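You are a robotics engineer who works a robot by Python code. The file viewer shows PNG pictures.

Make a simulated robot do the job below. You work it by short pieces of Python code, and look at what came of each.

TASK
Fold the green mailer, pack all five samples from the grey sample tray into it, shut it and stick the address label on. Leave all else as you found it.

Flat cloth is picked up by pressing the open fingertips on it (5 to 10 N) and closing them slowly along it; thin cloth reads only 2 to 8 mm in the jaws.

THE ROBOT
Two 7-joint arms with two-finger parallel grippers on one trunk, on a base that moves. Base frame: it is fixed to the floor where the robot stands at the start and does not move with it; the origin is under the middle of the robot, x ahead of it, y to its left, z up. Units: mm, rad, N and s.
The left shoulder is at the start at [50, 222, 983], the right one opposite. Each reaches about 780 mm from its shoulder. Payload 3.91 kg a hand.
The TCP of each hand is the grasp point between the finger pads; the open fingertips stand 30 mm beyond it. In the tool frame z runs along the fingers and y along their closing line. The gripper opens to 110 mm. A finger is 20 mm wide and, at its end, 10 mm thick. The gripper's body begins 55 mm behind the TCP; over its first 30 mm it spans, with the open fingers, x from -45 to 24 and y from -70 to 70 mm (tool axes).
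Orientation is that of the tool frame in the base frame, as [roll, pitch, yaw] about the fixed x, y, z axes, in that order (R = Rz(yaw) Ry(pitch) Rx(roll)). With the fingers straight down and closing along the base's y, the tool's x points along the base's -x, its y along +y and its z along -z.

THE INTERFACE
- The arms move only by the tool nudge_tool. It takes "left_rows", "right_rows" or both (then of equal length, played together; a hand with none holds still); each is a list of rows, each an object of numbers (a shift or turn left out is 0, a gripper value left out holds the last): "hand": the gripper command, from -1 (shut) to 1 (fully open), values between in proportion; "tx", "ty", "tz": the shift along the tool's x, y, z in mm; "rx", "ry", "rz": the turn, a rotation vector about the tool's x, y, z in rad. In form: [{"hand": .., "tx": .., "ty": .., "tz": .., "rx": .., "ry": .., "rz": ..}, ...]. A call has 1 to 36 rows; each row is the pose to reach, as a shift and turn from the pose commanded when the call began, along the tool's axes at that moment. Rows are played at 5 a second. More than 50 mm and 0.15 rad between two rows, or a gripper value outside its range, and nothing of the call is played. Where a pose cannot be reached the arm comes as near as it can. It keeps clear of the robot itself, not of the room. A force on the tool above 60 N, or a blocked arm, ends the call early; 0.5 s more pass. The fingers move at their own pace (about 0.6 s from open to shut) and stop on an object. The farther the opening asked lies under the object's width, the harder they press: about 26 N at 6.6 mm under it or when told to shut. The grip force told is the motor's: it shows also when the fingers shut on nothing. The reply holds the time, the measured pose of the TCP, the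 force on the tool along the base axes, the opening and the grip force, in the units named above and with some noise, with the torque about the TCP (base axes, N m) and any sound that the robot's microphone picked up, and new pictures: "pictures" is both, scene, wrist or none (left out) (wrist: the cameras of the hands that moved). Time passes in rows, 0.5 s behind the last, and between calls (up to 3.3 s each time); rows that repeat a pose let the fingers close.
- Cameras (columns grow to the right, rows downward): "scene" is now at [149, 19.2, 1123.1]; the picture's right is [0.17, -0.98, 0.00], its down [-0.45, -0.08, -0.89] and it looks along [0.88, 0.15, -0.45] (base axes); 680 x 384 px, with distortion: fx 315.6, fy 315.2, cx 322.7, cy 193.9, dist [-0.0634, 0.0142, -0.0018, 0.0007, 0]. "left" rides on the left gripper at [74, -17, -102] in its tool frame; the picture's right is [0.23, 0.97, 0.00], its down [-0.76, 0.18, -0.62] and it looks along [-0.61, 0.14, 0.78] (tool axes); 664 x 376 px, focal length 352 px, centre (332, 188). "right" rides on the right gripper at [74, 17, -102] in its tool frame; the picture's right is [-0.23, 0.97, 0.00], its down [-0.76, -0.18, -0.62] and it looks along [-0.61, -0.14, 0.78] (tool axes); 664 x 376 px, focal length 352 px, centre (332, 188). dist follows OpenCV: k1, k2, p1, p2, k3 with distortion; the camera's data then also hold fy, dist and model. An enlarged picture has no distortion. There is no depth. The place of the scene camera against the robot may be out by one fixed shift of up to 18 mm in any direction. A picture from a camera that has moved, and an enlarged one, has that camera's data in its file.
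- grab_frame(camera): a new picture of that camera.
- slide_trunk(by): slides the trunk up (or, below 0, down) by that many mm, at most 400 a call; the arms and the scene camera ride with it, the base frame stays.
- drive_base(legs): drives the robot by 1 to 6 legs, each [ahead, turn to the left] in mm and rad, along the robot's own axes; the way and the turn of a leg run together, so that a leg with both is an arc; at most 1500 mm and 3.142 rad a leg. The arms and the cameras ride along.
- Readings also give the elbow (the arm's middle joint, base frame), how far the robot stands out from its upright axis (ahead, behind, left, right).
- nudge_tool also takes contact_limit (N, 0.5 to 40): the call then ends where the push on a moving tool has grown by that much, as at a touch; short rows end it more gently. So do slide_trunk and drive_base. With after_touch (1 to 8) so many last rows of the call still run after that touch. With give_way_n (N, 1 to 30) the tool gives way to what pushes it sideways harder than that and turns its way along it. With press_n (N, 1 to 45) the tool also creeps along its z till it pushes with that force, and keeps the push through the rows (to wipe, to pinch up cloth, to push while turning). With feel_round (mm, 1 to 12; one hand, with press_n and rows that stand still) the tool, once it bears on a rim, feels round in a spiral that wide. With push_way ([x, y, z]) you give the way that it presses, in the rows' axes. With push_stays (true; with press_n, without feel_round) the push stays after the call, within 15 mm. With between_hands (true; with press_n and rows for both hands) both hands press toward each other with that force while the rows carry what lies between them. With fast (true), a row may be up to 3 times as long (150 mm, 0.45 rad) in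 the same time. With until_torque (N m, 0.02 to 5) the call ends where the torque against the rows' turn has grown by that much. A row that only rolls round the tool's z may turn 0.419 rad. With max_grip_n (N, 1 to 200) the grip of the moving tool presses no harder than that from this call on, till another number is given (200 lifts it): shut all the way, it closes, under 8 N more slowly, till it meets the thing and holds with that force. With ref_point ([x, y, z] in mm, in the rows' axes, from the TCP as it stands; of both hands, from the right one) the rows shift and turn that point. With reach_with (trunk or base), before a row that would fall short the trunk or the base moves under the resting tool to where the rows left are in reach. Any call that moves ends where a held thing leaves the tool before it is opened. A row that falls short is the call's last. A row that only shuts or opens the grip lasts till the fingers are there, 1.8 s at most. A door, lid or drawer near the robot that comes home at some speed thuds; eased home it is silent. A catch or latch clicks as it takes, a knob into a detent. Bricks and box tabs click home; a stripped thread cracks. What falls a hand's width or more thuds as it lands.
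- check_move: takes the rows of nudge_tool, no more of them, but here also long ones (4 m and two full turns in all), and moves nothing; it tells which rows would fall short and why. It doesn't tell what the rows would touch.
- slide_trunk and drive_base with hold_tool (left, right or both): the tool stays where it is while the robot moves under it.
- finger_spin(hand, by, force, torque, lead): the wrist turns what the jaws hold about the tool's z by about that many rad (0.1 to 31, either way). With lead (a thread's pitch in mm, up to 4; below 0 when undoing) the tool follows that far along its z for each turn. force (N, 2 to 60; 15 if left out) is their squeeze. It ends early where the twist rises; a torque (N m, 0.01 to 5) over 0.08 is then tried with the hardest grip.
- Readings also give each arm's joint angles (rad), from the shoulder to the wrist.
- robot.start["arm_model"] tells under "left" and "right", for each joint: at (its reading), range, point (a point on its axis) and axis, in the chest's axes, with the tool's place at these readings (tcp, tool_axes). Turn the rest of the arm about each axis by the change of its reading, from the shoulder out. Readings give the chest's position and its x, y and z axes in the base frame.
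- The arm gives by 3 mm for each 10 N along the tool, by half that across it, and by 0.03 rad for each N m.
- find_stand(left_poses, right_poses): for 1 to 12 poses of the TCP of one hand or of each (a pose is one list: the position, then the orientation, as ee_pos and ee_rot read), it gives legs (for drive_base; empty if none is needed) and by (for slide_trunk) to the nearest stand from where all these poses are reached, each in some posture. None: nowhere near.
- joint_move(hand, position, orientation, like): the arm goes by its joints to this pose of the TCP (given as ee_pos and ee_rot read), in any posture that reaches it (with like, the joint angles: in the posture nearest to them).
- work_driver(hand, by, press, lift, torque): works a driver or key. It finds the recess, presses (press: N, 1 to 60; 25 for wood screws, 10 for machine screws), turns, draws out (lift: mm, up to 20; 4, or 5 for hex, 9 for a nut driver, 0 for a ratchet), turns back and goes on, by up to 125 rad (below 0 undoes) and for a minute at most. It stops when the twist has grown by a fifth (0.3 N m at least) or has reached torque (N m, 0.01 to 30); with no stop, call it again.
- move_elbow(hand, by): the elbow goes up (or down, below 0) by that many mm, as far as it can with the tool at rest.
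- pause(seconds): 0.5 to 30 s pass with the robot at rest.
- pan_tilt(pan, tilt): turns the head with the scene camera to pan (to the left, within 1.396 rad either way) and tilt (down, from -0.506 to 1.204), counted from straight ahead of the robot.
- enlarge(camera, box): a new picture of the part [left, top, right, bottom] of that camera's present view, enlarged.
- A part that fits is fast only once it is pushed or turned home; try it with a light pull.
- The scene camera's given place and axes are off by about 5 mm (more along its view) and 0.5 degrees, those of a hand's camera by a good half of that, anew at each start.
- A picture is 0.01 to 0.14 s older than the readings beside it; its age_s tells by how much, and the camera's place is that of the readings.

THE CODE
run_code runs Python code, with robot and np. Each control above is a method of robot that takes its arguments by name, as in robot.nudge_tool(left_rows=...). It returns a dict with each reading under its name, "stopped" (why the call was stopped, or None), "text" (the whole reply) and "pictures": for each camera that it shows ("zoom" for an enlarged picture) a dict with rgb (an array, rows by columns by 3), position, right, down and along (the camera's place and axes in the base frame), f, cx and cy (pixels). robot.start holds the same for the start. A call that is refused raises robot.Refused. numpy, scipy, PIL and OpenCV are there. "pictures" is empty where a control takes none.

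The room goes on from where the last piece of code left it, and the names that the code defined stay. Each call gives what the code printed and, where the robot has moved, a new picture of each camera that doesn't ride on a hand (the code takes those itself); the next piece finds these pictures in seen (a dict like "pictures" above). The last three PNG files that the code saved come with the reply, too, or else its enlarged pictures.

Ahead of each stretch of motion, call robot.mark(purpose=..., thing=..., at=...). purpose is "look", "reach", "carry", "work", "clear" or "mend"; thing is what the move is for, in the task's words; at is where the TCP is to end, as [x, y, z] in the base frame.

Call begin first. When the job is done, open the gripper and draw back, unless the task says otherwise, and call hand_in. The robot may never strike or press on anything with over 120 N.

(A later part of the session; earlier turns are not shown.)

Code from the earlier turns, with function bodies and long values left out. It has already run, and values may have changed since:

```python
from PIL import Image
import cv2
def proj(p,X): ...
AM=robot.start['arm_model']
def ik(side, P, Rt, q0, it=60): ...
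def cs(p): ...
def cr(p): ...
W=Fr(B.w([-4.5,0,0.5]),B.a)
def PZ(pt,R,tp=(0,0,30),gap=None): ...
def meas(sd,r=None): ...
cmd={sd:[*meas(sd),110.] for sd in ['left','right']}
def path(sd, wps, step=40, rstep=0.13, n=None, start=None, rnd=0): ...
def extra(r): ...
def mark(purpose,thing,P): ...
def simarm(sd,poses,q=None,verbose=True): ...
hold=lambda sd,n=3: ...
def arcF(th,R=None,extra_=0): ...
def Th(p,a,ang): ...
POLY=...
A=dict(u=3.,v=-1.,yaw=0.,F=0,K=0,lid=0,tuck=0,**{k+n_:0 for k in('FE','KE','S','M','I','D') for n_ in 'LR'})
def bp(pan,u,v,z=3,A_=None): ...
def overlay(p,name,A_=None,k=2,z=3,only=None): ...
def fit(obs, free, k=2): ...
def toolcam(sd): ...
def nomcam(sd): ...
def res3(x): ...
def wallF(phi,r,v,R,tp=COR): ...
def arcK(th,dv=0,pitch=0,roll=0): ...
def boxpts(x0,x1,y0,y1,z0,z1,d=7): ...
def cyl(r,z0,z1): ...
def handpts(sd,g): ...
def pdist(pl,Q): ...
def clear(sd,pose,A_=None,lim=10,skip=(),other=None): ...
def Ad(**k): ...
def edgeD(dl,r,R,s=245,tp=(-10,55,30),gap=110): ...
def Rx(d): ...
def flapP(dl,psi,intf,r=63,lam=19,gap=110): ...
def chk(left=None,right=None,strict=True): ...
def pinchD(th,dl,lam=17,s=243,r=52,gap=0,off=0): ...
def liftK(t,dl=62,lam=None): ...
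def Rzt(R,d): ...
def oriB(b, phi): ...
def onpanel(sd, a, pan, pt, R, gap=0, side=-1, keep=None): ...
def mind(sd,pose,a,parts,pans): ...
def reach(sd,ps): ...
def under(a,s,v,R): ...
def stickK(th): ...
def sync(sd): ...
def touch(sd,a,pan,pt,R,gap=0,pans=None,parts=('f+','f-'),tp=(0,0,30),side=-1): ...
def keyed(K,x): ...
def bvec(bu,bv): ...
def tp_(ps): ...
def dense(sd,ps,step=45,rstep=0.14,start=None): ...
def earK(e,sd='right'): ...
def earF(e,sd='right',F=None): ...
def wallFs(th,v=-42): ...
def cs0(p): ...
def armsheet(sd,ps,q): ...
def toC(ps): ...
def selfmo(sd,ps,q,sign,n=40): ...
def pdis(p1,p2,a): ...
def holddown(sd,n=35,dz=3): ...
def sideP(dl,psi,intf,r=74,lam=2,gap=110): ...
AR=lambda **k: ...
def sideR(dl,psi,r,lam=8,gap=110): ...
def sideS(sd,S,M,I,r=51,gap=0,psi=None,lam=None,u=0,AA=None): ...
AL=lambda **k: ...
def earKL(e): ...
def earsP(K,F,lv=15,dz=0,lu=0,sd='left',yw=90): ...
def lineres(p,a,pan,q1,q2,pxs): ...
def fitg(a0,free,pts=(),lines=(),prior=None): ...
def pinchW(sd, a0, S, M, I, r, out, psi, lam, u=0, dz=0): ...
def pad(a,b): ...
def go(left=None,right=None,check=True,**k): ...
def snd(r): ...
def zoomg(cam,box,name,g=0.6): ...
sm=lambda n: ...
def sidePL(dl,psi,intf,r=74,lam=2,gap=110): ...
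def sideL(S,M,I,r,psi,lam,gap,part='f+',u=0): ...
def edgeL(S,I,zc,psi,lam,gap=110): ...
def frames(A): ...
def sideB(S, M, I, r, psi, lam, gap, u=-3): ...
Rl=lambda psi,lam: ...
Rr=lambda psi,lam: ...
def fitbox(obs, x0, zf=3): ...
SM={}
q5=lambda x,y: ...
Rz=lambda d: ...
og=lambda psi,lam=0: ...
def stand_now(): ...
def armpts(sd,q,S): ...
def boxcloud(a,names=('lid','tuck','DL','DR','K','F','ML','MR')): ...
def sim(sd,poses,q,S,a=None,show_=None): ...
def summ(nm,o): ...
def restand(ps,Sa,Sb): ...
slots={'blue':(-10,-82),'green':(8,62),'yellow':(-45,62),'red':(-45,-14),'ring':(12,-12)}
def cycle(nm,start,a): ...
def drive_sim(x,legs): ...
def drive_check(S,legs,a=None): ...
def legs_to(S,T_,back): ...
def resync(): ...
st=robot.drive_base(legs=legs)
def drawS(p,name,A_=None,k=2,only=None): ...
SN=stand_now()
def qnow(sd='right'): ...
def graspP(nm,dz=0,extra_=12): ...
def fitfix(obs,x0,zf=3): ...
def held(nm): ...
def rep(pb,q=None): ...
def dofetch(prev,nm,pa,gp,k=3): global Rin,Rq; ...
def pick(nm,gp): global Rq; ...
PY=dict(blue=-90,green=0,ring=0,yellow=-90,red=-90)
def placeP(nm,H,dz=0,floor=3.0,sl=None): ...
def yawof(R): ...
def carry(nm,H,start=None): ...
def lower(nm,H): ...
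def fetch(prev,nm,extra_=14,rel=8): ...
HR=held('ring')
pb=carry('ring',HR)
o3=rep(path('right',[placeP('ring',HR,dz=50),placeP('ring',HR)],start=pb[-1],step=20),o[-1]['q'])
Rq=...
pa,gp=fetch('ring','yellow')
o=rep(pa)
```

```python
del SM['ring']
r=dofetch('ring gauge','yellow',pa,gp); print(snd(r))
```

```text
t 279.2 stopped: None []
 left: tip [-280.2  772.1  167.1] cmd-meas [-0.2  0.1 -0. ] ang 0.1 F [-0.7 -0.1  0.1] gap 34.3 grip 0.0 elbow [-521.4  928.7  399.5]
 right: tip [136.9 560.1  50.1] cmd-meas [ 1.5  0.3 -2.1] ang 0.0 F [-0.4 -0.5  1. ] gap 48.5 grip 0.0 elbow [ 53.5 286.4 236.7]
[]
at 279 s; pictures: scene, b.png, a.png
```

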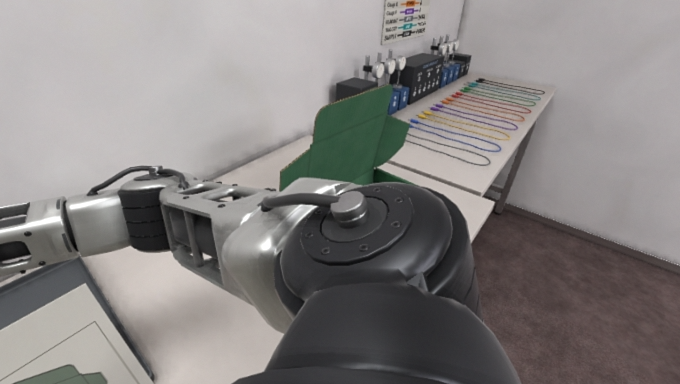

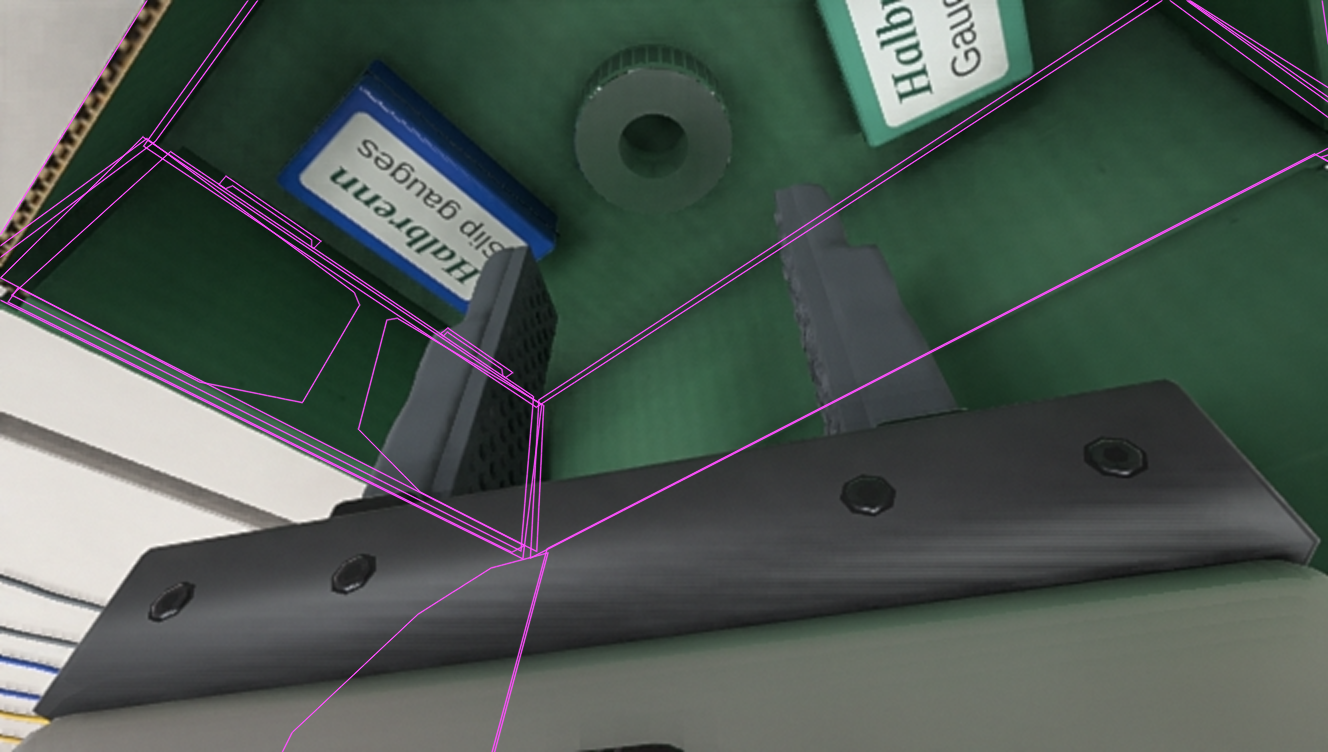

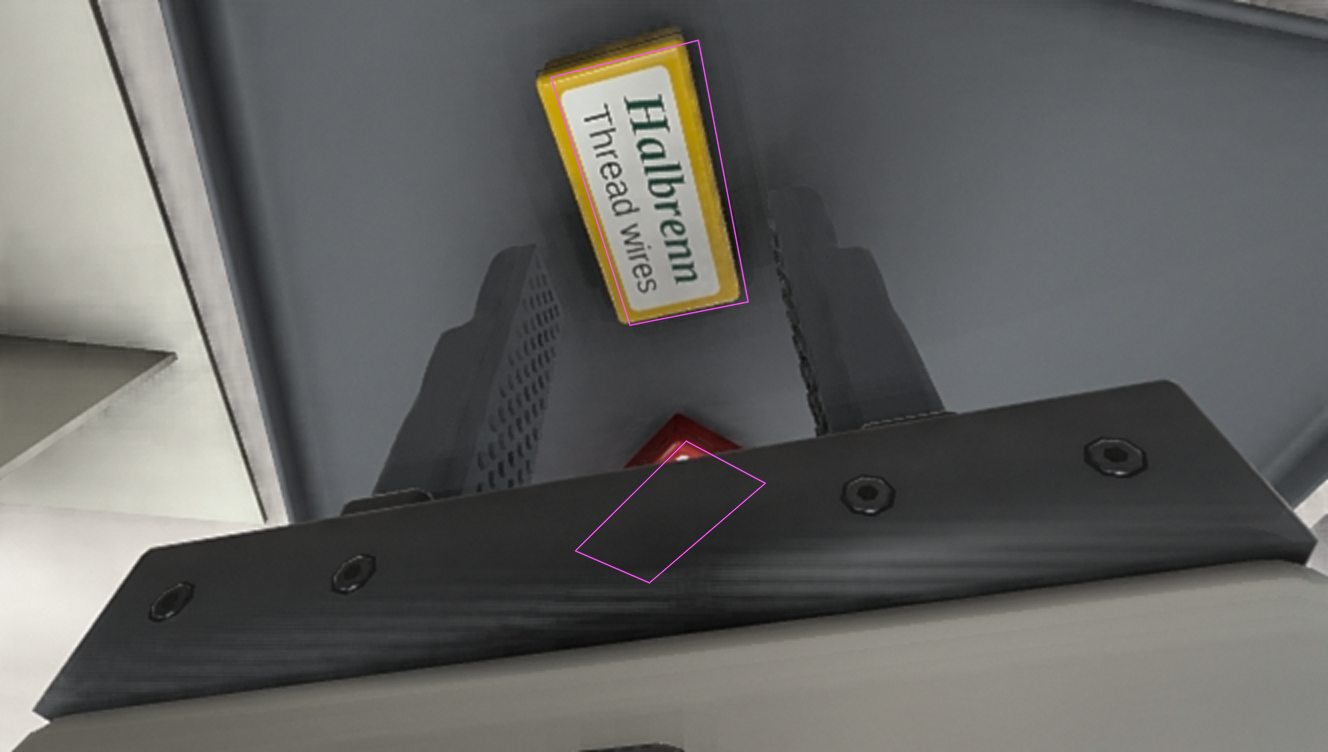

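```python
SM['yellow']=fitfix([(Rq,(1,1,1),(535,78)),(Rq,(1,-1,1),(690,39)),(Rq,(-1,-1,1),(745,301)),(Rq,(-1,1,1),(621,326))],SM['yellow'])
gp=graspP('yellow',dz=1,extra_=13); r=pick('yellow',gp)
def held(nm):
    P,R=meas('right'); x=SM[nm]; c=R.T@(np.array([x[0],x[1],3.])-P); c[1]=0; return dict(c=c,P=P,R=R)
HY=held('yellow'); print(HY['c'])
slots['yellow']=(-42,64)
pb=carry('yellow',HY); o=rep(pb); o3=rep(path('right',[placeP('yellow',HY,dz=50),placeP('yellow',HY)],start=pb[-1],step=20),o[-1]['q'])
```

```text
[136.3 560.  115. ] rms 1.35
t 280.8 stopped: None []
 left: tip [-280.2  772.2  167. ] cmd-meas [-0.2 -0.   0.1] ang 0.0 F [-1.5  0.  -0.6] gap 34.3 grip 0.0 elbow [-521.4  928.7  399.5]
 right: tip [137.2 560.7   5.5] cmd-meas [-0.9 -0.8  0.3] ang 0.2 F [ 0.2 -0.1 -0.7] gap 33.8 grip 26.1 elbow [ 48.3 284.5 225.2]
[-0.3  0.  32.5]
17         err   0.0 sheet   50 box   25 hbox   21 lim 0.05 zmin  175 elbow [-291.   -3.  431.] q [1.1, 2.5, -1.63, 2.0, -1.35, 1.11, -1.53]
50/137/421 66/115/397 68/88/364 71/59/326 74/41/288 65/35/249 70/25/210 87/43/172 87/77/134 99/92/99 116/99/68 138/94/39 166/76/25 174/60/21 174/52/33 174/43/27 174/39/27
5          err   0.0 sheet  174 box   37 hbox   13 lim 0.10 zmin  176 elbow [-259.  -17.  402.] q [1.17, 2.35, -1.89, 1.92, -1.48, 0.91, -1.48]
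174/37/22 174/37/21 174/40/16 174/43/15 174/46/13
at 281 s; pictures: scene, a.png
```

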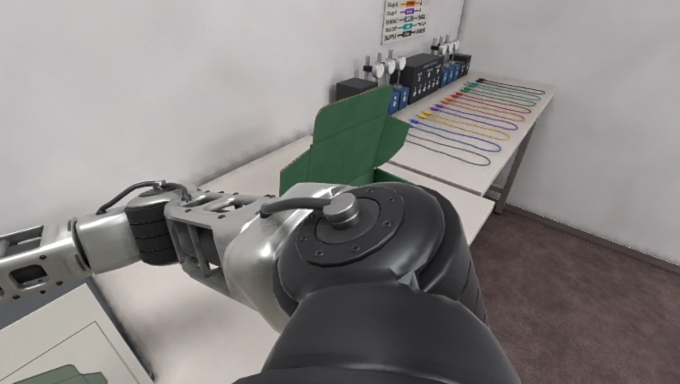

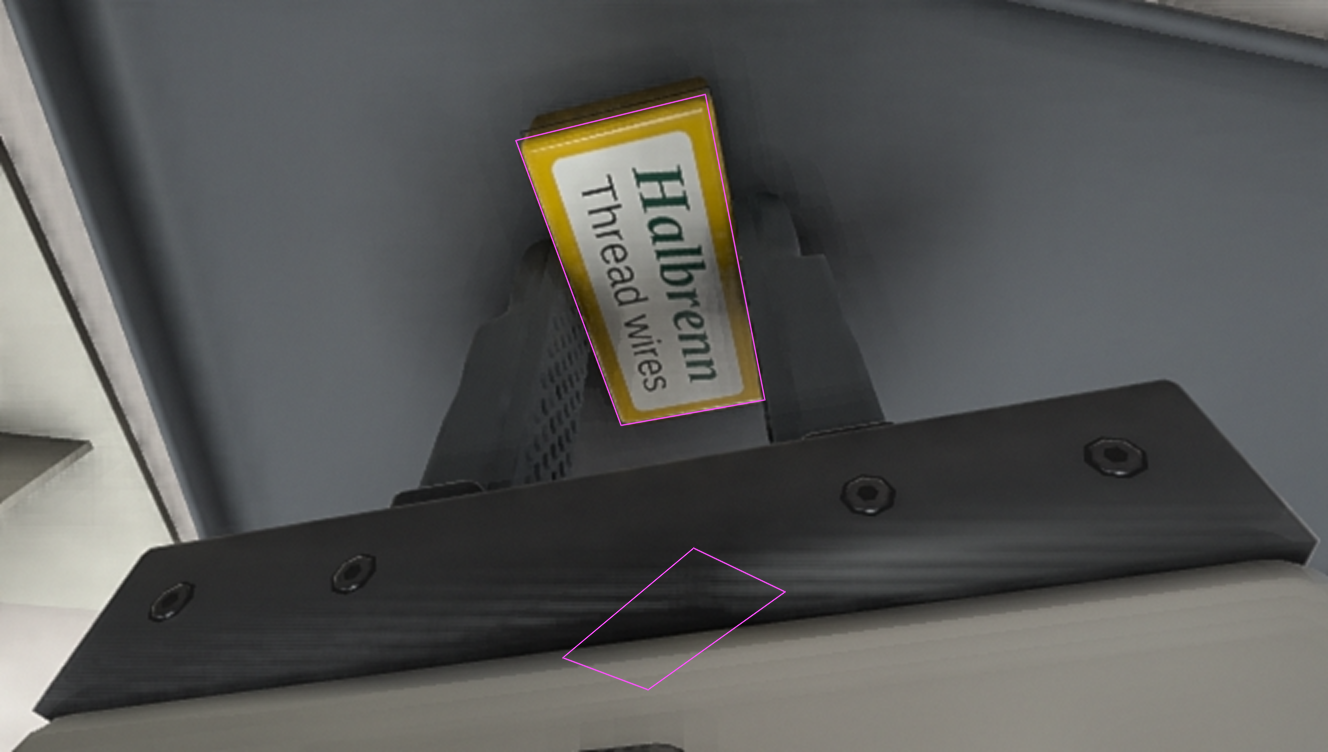

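```python
slots['yellow']=(-42,68)
pb=carry('yellow',HY); o=rep(pb)
mark('carry','yellow sample',placeP('yellow',HY)[0])
r=go(right=pb)
Rq=cr(robot.grab_frame(camera='right')['pictures']['right']); overlay(Rq,'a.png',A)
def drawF(p,name,pose,gap,z=None):
    im=np.array(Image.open(name)); P,R,_=pose
    for s in (1,-1):
        pts=np.array([[x,s*(gap/2+y),30] for x,y in ((-10,0),(10,0),(10,10),(-10,10),(-10,0))])@R.T+P
        if z is not None: pts[:,2]=z
        uv=(proj(p,W.w(pts))+.5)*2-.5; cv2.polylines(im,[np.round(uv*8).astype(np.int32)],False,(255,255,0),1,cv2.LINE_AA,3)
    Image.fromarray(im).save(name)
drawF(Rq,'a.png',placeP('yellow',HY),39,z=19)
```

```text
17         err   0.0 sheet   50 box   25 hbox   21 lim 0.06 zmin  175 elbow [-291.   -2.  432.] q [1.1, 2.5, -1.62, 2.01, -1.35, 1.11, -1.52]
50/137/421 66/116/397 68/88/365 71/60/327 74/41/289 65/36/250 70/25/212 87/42/173 86/76/136 98/92/100 115/99/70 136/95/41 163/78/28 174/62/21 174/54/34 174/43/26 174/39/27
t 284.7 stopped: None []
 left: tip [-280.2  772.3  167.1] cmd-meas [-0.3 -0.1 -0. ] ang 0.0 F [-0.6 -0.2  0. ] gap 34.3 grip 0.2 elbow [-519.2  930.3  397.7]
 right: tip [-31.2 -13.   87.2] cmd-meas [ 0.9 -0.2  0.8] ang 0.1 F [-0.3  0.5  0.5] gap 33.8 grip 25.8 elbow [-296.9   -5.6  423.4]
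at 285 s; pictures: scene, a.png
```

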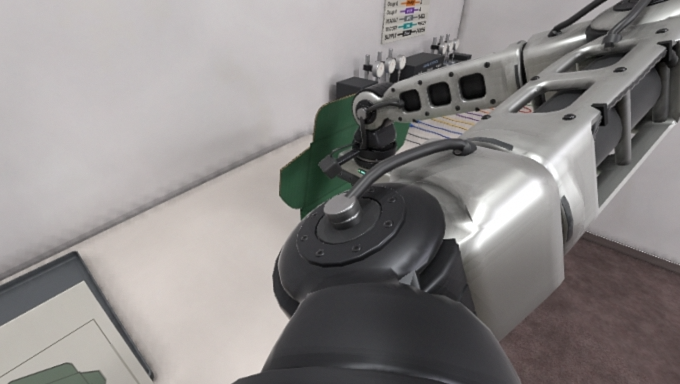

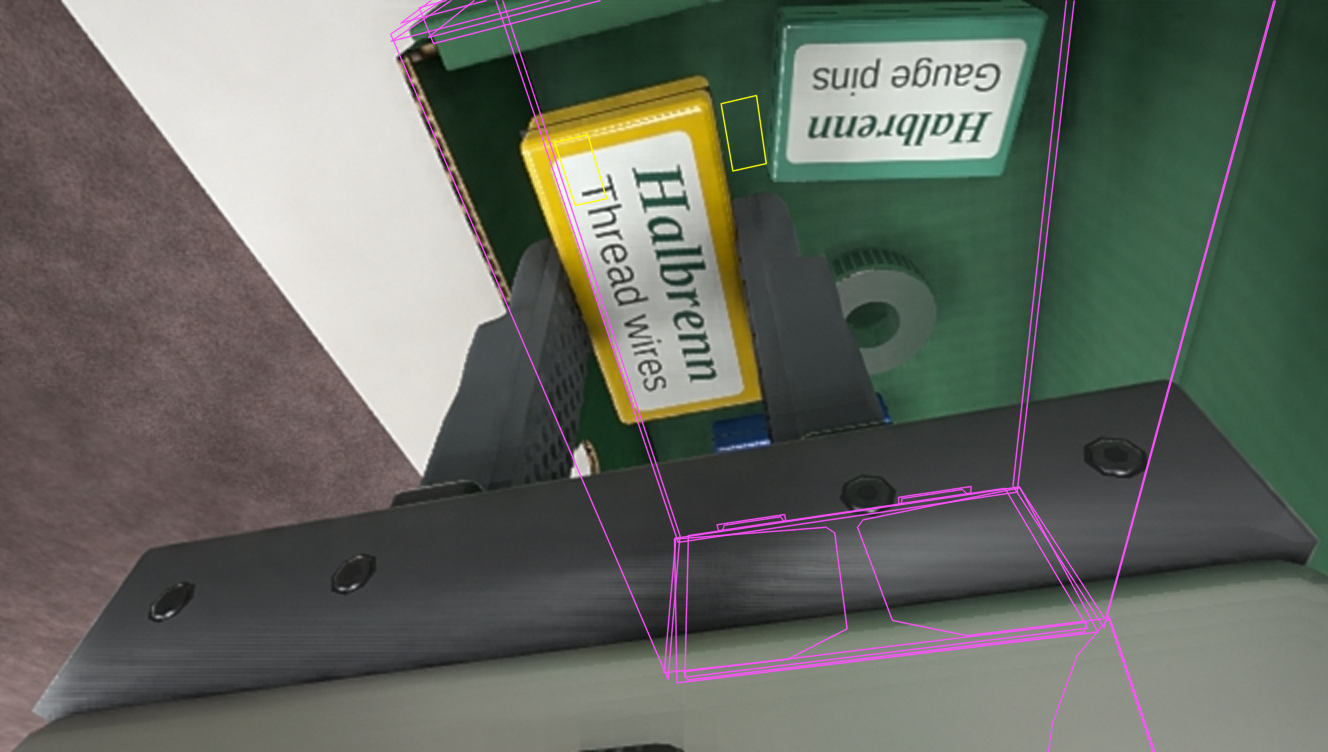

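```python
slots['yellow']=(-43,68)
r=lower('yellow',HY)
pa,gp=fetch('yellow','red',rel=5); o=rep(pa); rep([gp],o[-1]['q']); print(chk(right=pa,strict=False))
```

```text
None [ 0.4 -0.1 -0.4]
t 286.9 stopped: stopped in row 2 (right hand): the force on the tool changed by as much as was asked; the commanded pose now lies on the row's line, as far along as the tool got ["stopped in row 2 (right hand): the force on the tool changed by as much as was asked; the commanded pose now lies on the row's line, as far along as the tool got"]
 left: tip [-280.3  772.2  167. ] cmd-meas [-0.1 -0.1  0.1] ang 0.0 F [0.9 0.5 0.6] gap 34.3 grip 0.0 elbow [-519.1  930.1  401.8]
 right: tip [-32.  -15.6   5.4] cmd-meas [-0.4  0.3 -0.2] ang 0.0 F [ 0.9 -0.8  0.4] gap 33.8 grip 26.3 elbow [-266.6  -18.2  395.4]
sample bottom [-32.  -15.9   2.9] [ 0.9 -0.8  0.4]
17         err   0.0 sheet  103 box   28 hbox    3 lim 0.05 zmin  175 elbow [ 40. 182. 237.] q [1.03, 0.9, -1.01, 1.62, -1.89, 1.7, 0.05]
174/48/3 174/42/7 174/39/12 174/44/25 174/53/30 174/61/29 174/72/15 154/90/38 141/98/54 138/95/82 119/81/116 104/55/151 103/29/186 108/28/222 113/33/258 109/40/291 103/52/316
1          err   0.0 sheet  105 box   50 hbox  316 lim 0.40 zmin  161 elbow [ 34. 183. 223.] q [0.96, 0.88, -1.05, 1.58, -1.94, 1.6, 0.03]
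105/50/316
True
at 287 s; pictures: scene
```

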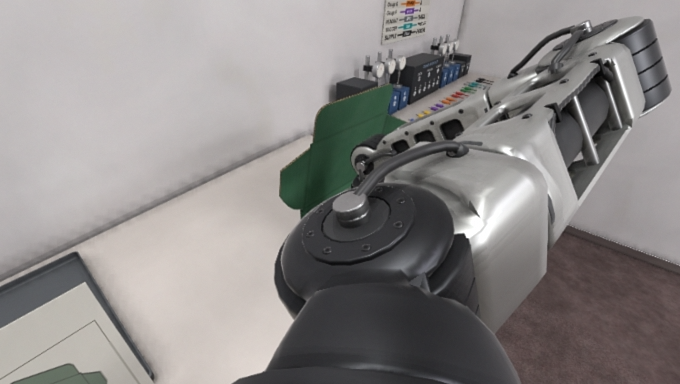

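```python
del SM['yellow']
r=dofetch('yellow','red',pa,gp); print(snd(r))
```

```text
t 291.4 stopped: None []
 left: tip [-280.2  772.1  167.1] cmd-meas [-0.2  0.1 -0. ] ang 0.1 F [ 0.9 -0.9  0. ] gap 34.3 grip 0.1 elbow [-520.2  929.7  403.4]
 right: tip [164.  439.7  49.8] cmd-meas [-0.4  1.2 -1.8] ang 0.5 F [-0.4  0.3  0.1] gap 48.0 grip 0.1 elbow [ 39.2 181.7 239.8]
[]
at 291 s; pictures: scene, b.png, a.png
```

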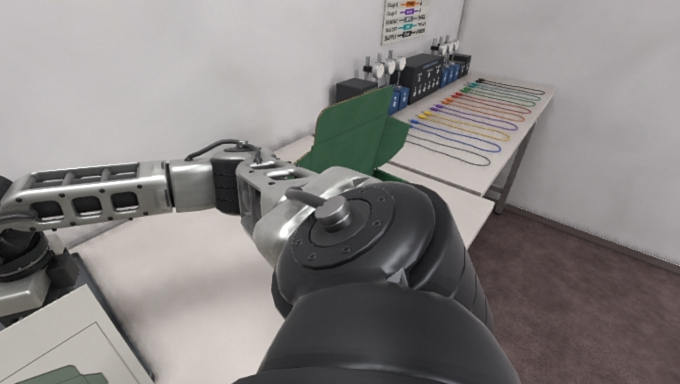

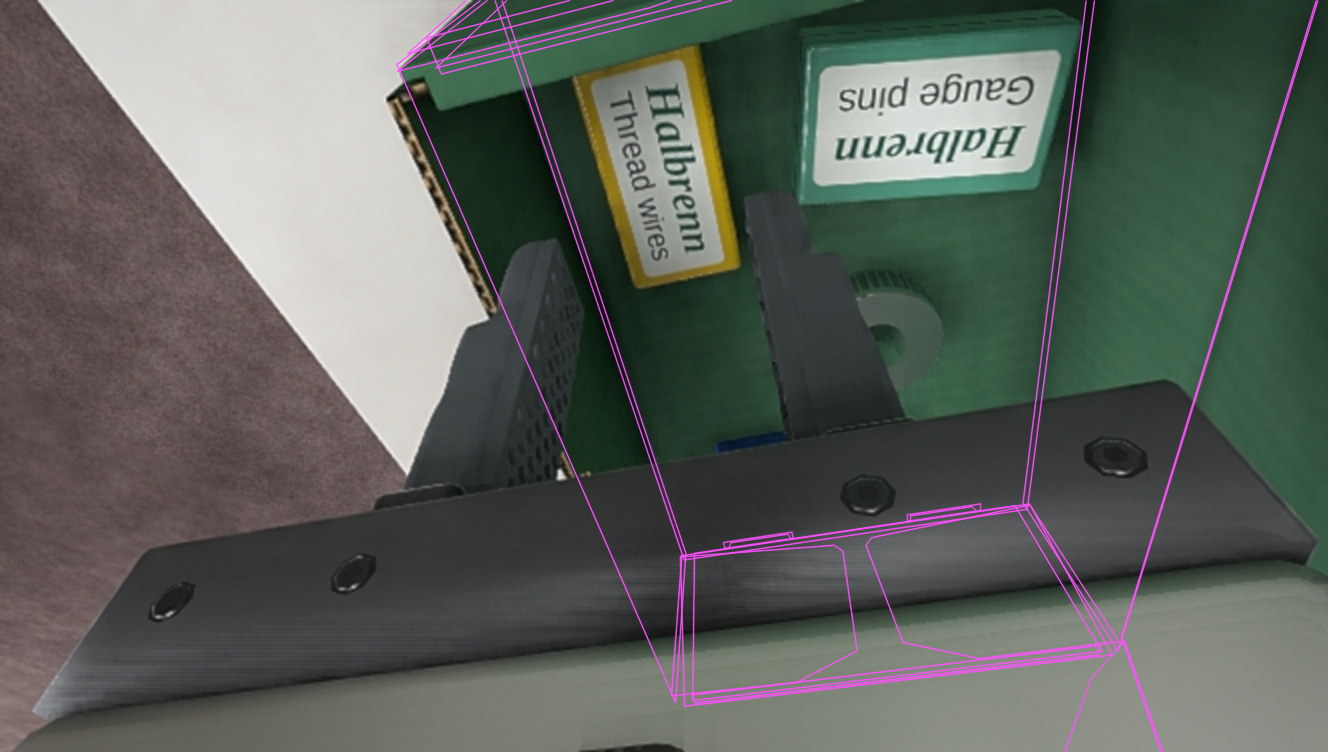

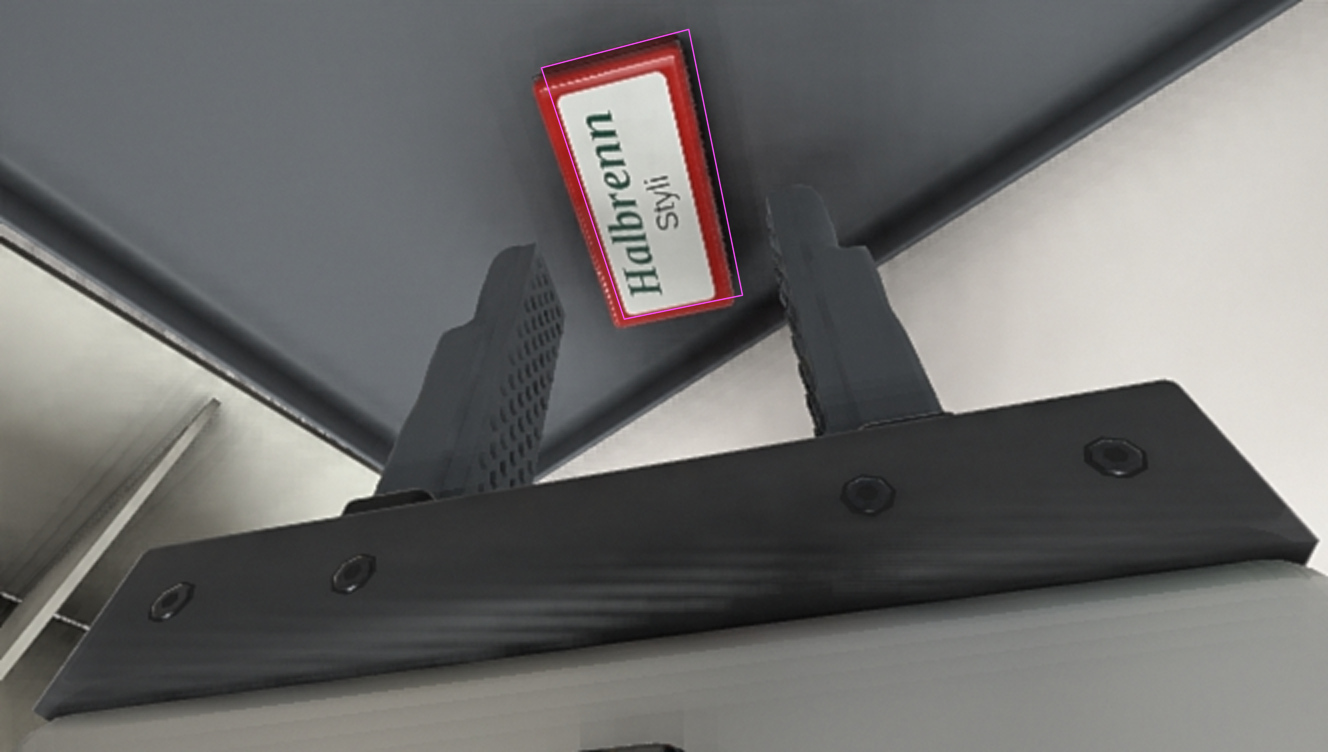

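```python
SM['red']=fitfix([(Rq,(1,1,1),(531,86)),(Rq,(1,-1,1),(682,46)),(Rq,(-1,-1,1),(736,304)),(Rq,(-1,1,1),(616,329))],SM['red'])
gp=graspP('red',dz=1,extra_=13); r=pick('red',gp)
HE=held('red'); print(HE['c'])
slots['red']=(-42,-12)
pb=carry('red',HE); o=rep(pb); o3=rep(path('right',[placeP('red',HE,dz=50),placeP('red',HE)],start=pb[-1],step=20),o[-1]['q'])
Zs=cs(robot.enlarge(camera='scene',box=[260,70,460,220])['pictures']['zoom']); overlay(Zs,'b.png',A)
```

```text
[160.  439.1  65.5] rms 0.95
t 293.1 stopped: None []
 left: tip [-280.3  772.2  167. ] cmd-meas [-0.1 -0.1  0.1] ang 0.0 F [-0.1  0.6 -0.4] gap 34.3 grip 0.1 elbow [-521.1  928.6  402.9]
 right: tip [162.1 439.3   8.7] cmd-meas [-2.2 -0.  -2.9] ang 0.4 F [-0.  -0.1  1.1] gap 34.1 grip 25.9 elbow [ 32.1 176.3 228. ]
[-1.1  0.  35.7]
16         err   0.1 sheet   96 box   25 hbox   17 lim 0.04 zmin  178 elbow [-284.   -8.  419.] q [1.14, 2.46, -1.68, 1.71, -1.27, 1.15, -1.8]
102/44/306 104/36/281 105/35/249 99/25/212 96/36/174 106/71/137 129/91/100 139/101/66 150/96/41 170/77/17 174/59/18 174/52/31 174/48/35 174/46/35 174/44/35 174/39/27
4          err   0.0 sheet  174 box   36 hbox   14 lim 0.13 zmin  179 elbow [-261.  -20.  386.] q [1.24, 2.35, -1.93, 1.64, -1.34, 0.98, -1.79]
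174/36/22 174/38/19 174/42/16 174/46/14
at 293 s; pictures: scene, a.png, b.png
```

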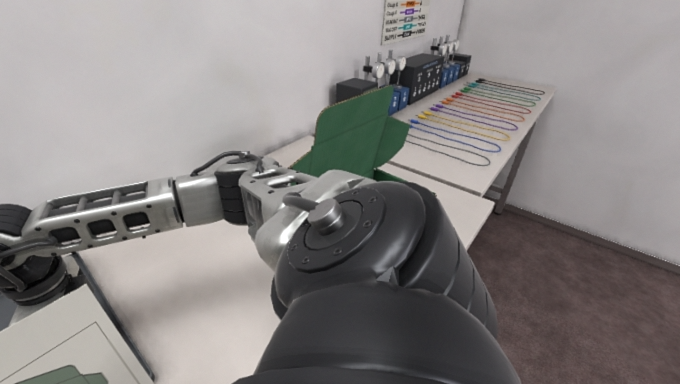

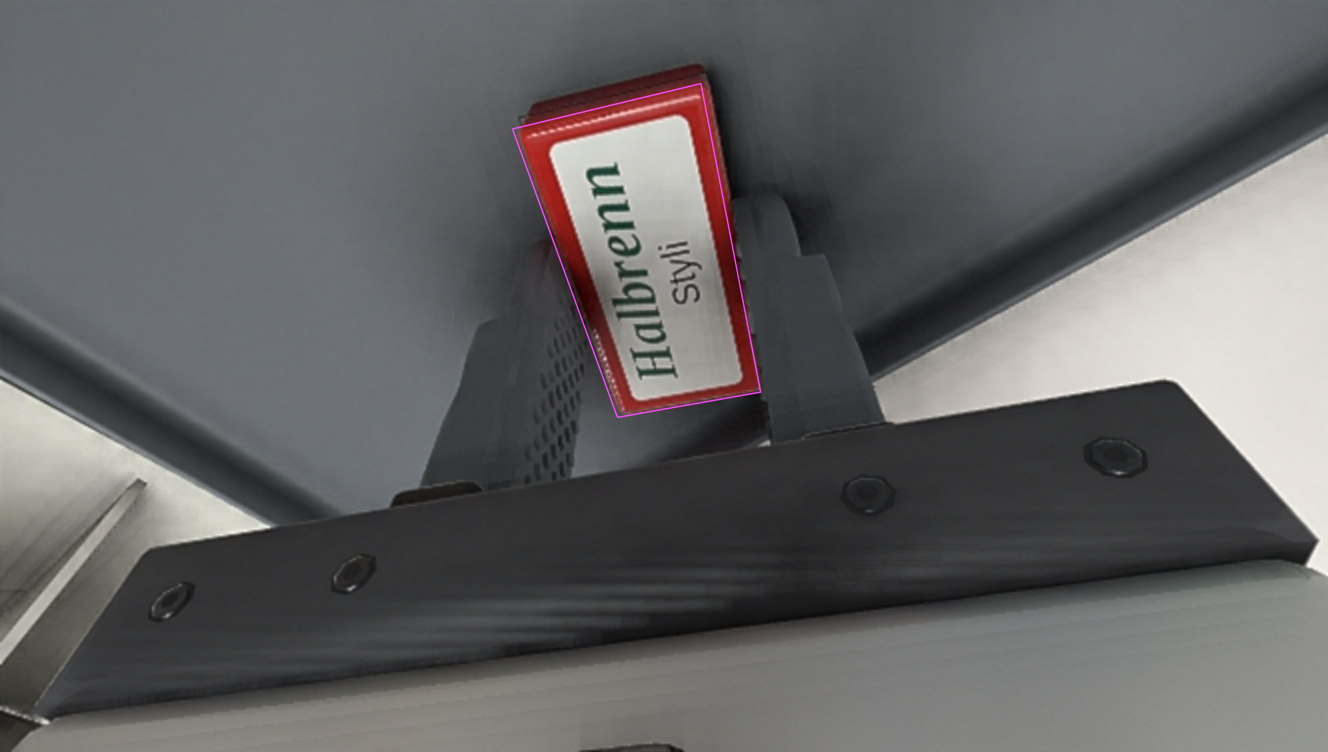

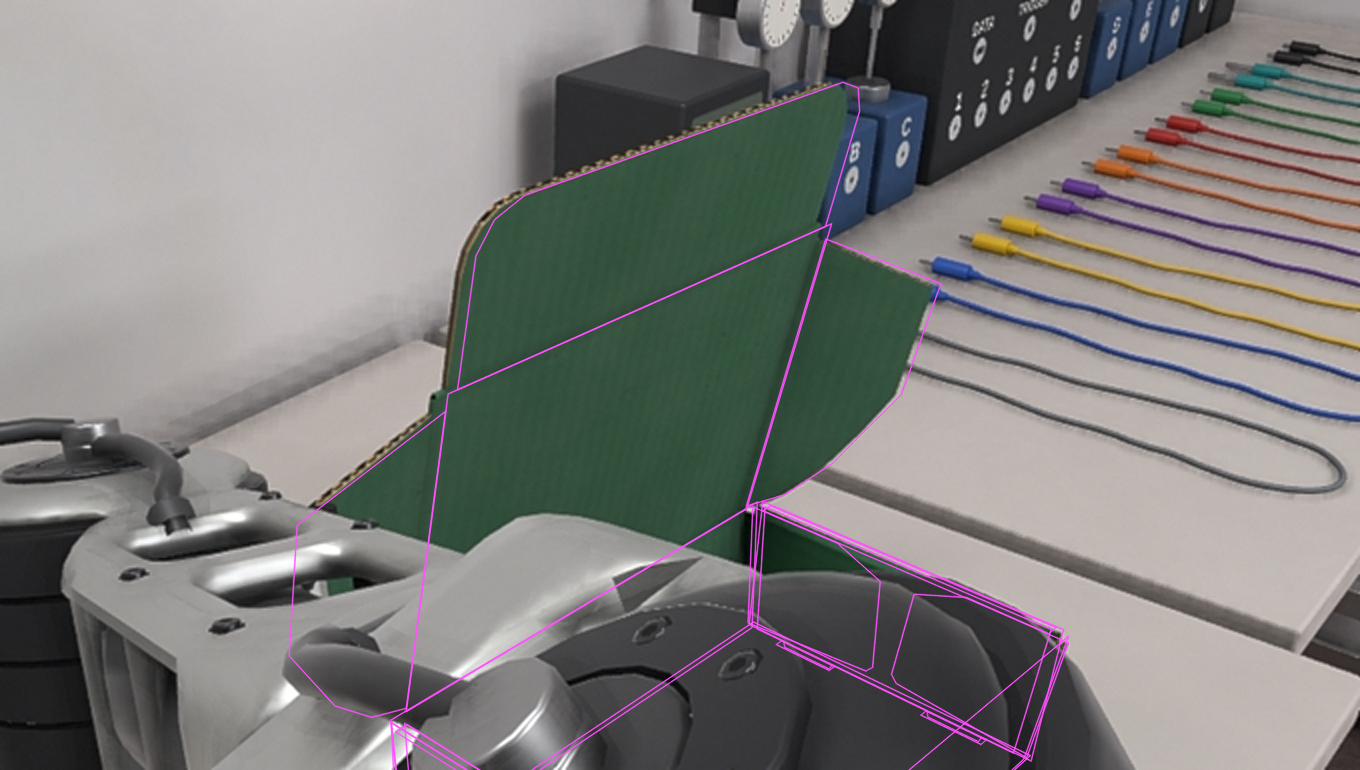

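```python
mark('carry','red sample',placeP('red',HE)[0])
r=go(right=pb)
Rq=cr(robot.grab_frame(camera='right')['pictures']['right']); overlay(Rq,'a.png',A)
drawF(Rq,'a.png',placeP('red',HE),39,z=19)
```

```text
t 296.8 stopped: None []
 left: tip [-280.3  772.2  167. ] cmd-meas [-0.1 -0.1  0.1] ang 0.0 F [ 0.2 -0.8  0.1] gap 34.3 grip 0.1 elbow [-522.9  928.8  401. ]
 right: tip [-32.4 -94.4  88.1] cmd-meas [ 0.6  2.2 -0.1] ang 0.5 F [-0.2 -0.4 -0.3] gap 34.1 grip 25.6 elbow [-286.6  -13.7  411. ]
at 297 s; pictures: scene, a.png
```

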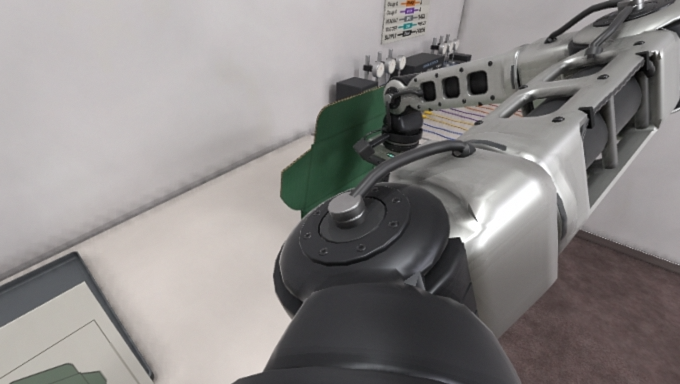

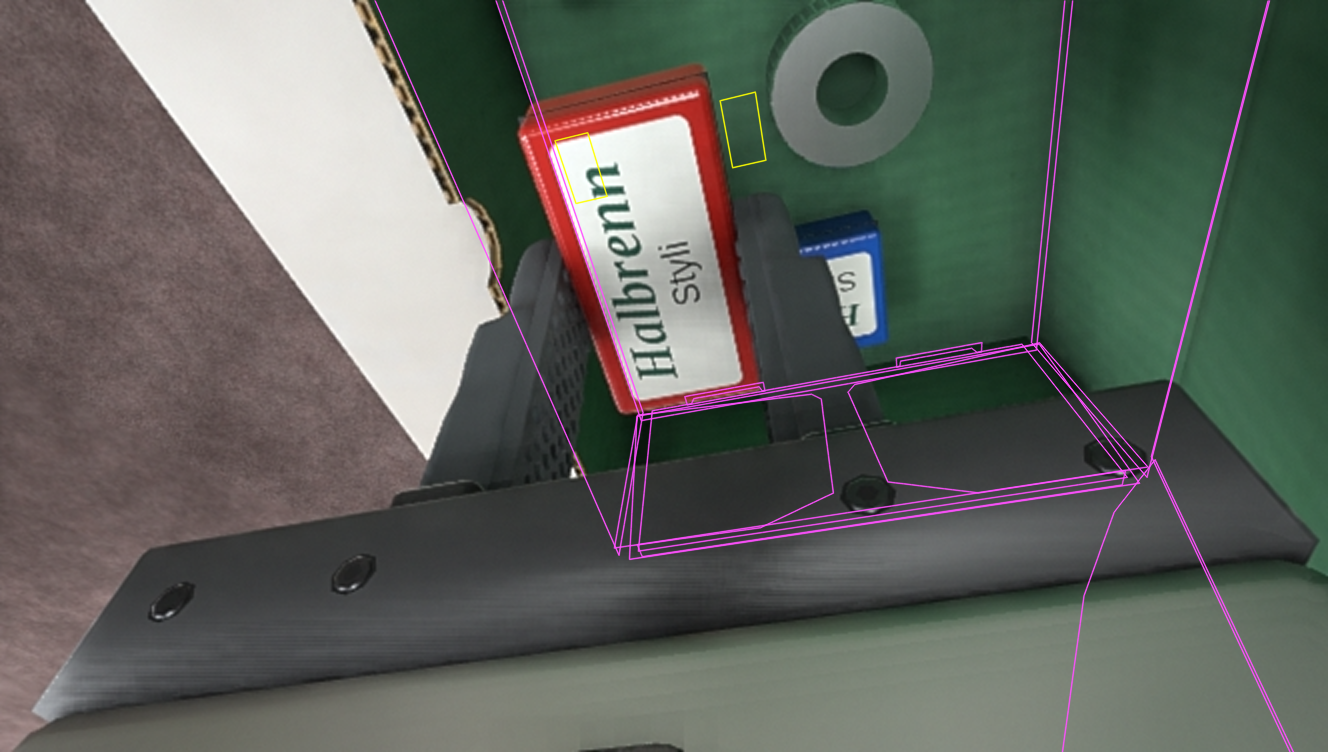

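```python
slots['red']=(-42,-11)
r=lower('red',HE)
Rq=cr(robot.grab_frame(camera='right')['pictures']['right']); overlay(Rq,'a.png',A)
print(POLY.keys())
```

```text
None [ 0.5 -0.2  0.3]
t 299.0 stopped: stopped in row 2 (right hand): the force on the tool changed by as much as was asked; the commanded pose now lies on the row's line, as far along as the tool got ["stopped in row 2 (right hand): the force on the tool changed by as much as was asked; the commanded pose now lies on the row's line, as far along as the tool got"]
 left: tip [-280.3  772.2  167. ] cmd-meas [-0.1 -0.1  0.1] ang 0.0 F [-0.4 -0.4  0.4] gap 34.3 grip 0.1 elbow [-522.9  928.8  401. ]
 right: tip [-31.4 -95.    7.9] cmd-meas [ 0.1 -0.2 -0.4] ang 0.0 F [-0.3  0.4  0.8] gap 34.1 grip 25.9 elbow [-266.3  -24.3  377.6]
sample bottom [-31.5 -96.1   2.2] [-0.3  0.4  0.8]
dict_keys(['base', 'F', 'K', 'lid', 'tuck', 'FEL', 'KEL', 'SL', 'ML', 'IL', 'DL', 's1L', 's2L', 'FER', 'KER', 'SR', 'MR', 'IR', 'DR', 's1R', 's2R'])
at 299 s; pictures: scene, a.png
```

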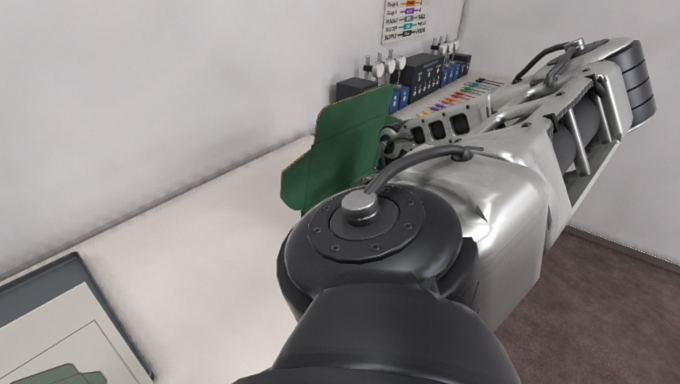

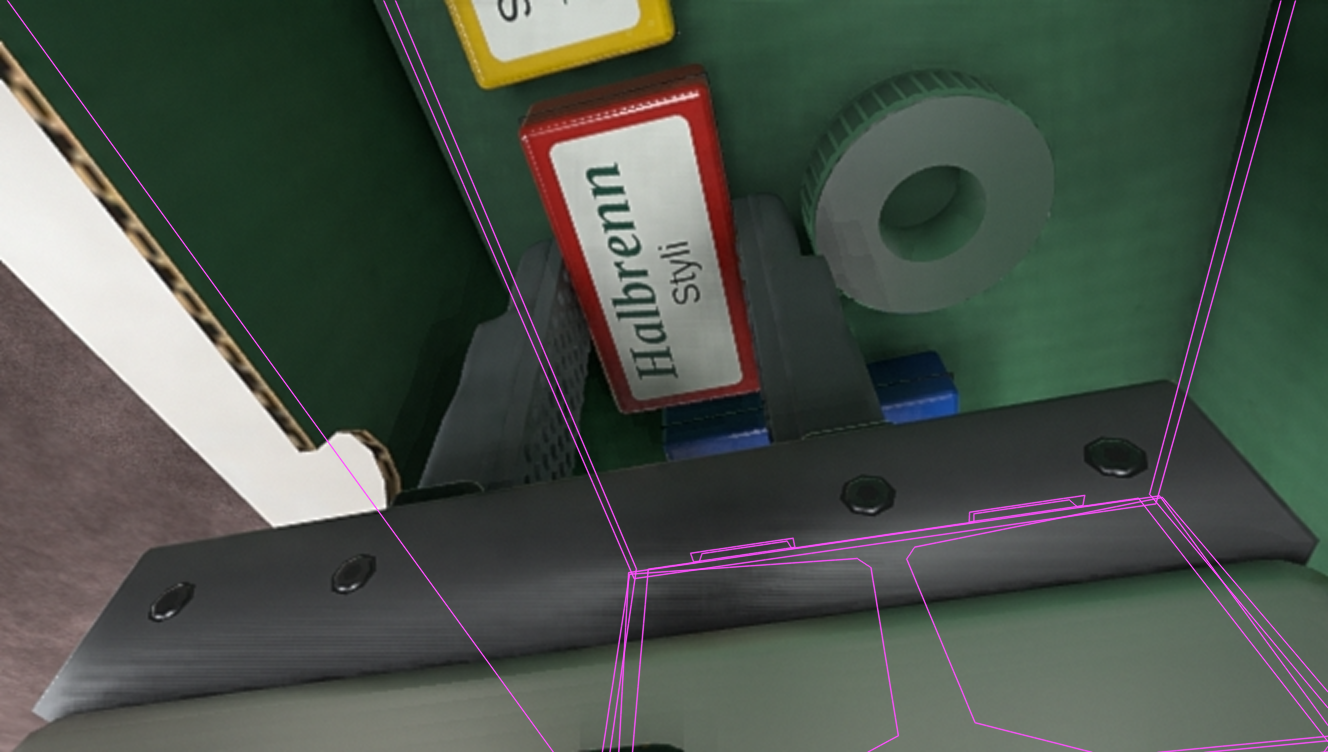

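```python
def tuckP(a,t=54,v0=-15,gap=0,back=0):
    T=frames(a)['tuck']; zt=np.array([-1.,0,0]); xt=np.array([0,1.,0]); R=T[:3,:3]@np.array([xt,np.cross(zt,xt),zt]).T
    return PZ((T@[304+t+back,v0,1.5,1])[:3],R,(0,0,19),gap)
def flapP(sd,a,lam=42,s=262,r=50,gap=0,back=0,off=0):
    s_=1 if sd=='left' else -1; T=frames(a)['DL' if s_>0 else 'DR']; l=np.radians(lam)
    sh,rh=np.array([1.,0,0]),np.array([0,s_,0.]); zt=-(np.cos(l)*sh+np.sin(l)*rh); xt=np.sin(l)*sh-np.cos(l)*rh
    R=T[:3,:3]@np.array([xt,np.cross(zt,xt),zt]).T
    return PZ((T@np.r_[np.array([s,s_*(114+r),1.5+off])-back*zt,1])[:3],R,(0,0,19),gap)
def formP(a,sa=70,t=42,v0=-10,up=0):
    # one fingertip on the lid, one on the tuck's outer face
    T=frames(a); PA=(T['lid']@[151+sa,v0,0,1])[:3]; PB=(T['tuck']@[304+t,v0,0,1])[:3]
    y=(PA-PB)/np.linalg.norm(PA-PB); x=T['base'][:3,1]; R=np.array([x,y,np.cross(x,y)]).T
    return PZ((PA+PB)/2+[0,0,up],R,(0,0,30),np.linalg.norm(PA-PB))
def seqs(a=None):
    a=a or A; ad=lambda **k:dict(a,**k)
    Rr=[tuckP(a,gap=30,back=35),tuckP(a),*[tuckP(ad(tuck=T,lid=10)) for T in (30,60,85,105,62)],tuckP(ad(tuck=62,lid=10),gap=25,back=45)]
    b=ad(tuck=62,lid=12)
    fl=lambda sd,D0:[flapP(sd,dict(b,DL=D0,DR=D0),gap=28,back=45),flapP(sd,dict(b,DL=D0,DR=D0))]+[flapP(sd,dict(b,DL=D,DR=D)) for D in np.linspace(D0,96,4)[1:]]+[flapP(sd,dict(b,DL=93,DR=93,lid=l)) for l in (25,37,49)]+[flapP(sd,dict(b,DL=90,DR=90,lid=49),gap=20,back=45)]
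    Rr+=fl('right',32); Ll=fl('left',0)
    c=dict(b,DL=88,DR=88)
    Rr+=[formP(dict(c,lid=49,tuck=62),sa=85,up=60),formP(dict(c,lid=49,tuck=62),sa=85),formP(dict(c,lid=66,tuck=103)),formP(dict(c,lid=76,tuck=95)),PZ(bp('base',-60,-10,76),og(-90,0),gap=60)]
    return Ll,Rr
Ll,Rr=seqs()
def track(sd,keys,q,S):
    ps=path(sd,keys[1:],start=keys[0],step=30,rstep=0.15); rg=np.array(AM[sd]['range']); C=np.array([S[0],S[1],S[3]]); Az=Rz(S[2]); out=[]
    for P,R,g in ps:
        q,ep,er=ik(sd,Az.T@(P-C),Az.T@R,q); pts=armpts(sd,q,S)
        out.append((ep+er*200,np.minimum(q-rg[:,0],rg[:,1]-q).min(),np.linalg.norm(pts[5]-pts[1]),q.copy(),pts[3],pts[5]))
    return out
trR=PZ([-393+269*np.cos(.581)+443*np.sin(.581),429+269*np.sin(.581)-443*np.cos(.581),160],og(33.3-45),gap=30)
print(trR[0])
qL=np.array(st['left_joint angles'])
for u_ in (-420,-470,-520):
  for cz in (280,330,380):
    S=(u_,-85,0,cz)
    startR=PZ([u_+269,-85-443,160+cz-330],og(-45),gap=30)
    qR=ik('right',startR[0]-[u_,-85,cz],startR[1],np.array([1.3,1.5,-1.7,2.0,-1.4,1.2,-1.0]))[0]
    oR=track('right',[startR]+Rr,qR,S); oL=track('left',[restand(tuple(cmd['left']),SN,S)]+Ll,qL,S)
    print(u_,cz,*[f"{n} err {max(x[0] for x in o):5.1f} lim {min(x[1] for x in o):.2f} dist {min(x[2] for x in o):.0f}-{max(x[2] for x in o):.0f} elz {min(x[4][2] for x in o):.0f} |" for n,o in (('R',oR),('L',oL))])
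```

```text
[ 75.  206.3 190. ]
-420 280 R err  60.1 lim 0.02 dist 225-509 elz 283 | L err  52.3 lim 0.02 dist 225-450 elz 349 |
-420 330 R err  70.3 lim 0.02 dist 225-497 elz 333 | L err  78.6 lim 0.02 dist 236-443 elz 380 |
-420 380 R err  85.4 lim 0.02 dist 225-492 elz 376 | L err  97.1 lim 0.02 dist 259-442 elz 371 |
-470 280 R err  23.6 lim 0.02 dist 225-553 elz 283 | L err  29.1 lim 0.02 dist 235-498 elz 347 |
-470 330 R err  41.7 lim 0.02 dist 232-542 elz 333 | L err  53.7 lim 0.02 dist 268-491 elz 376 |
-470 380 R err  63.5 lim 0.02 dist 258-537 elz 380 | L err  75.8 lim 0.02 dist 270-491 elz 370 |
-520 280 R err  26.5 lim 0.02 dist 255-587 elz 283 | L err  34.0 lim 0.02 dist 270-545 elz 338 |
-520 330 R err  45.5 lim 0.02 dist 275-587 elz 333 | L err  54.1 lim 0.02 dist 276-540 elz 366 |
-520 380 R err  65.3 lim 0.02 dist 298-582 elz 378 | L err  74.7 lim 0.02 dist 275-540 elz 378 |
at 299 s; pictures: none, as the robot has not moved
```

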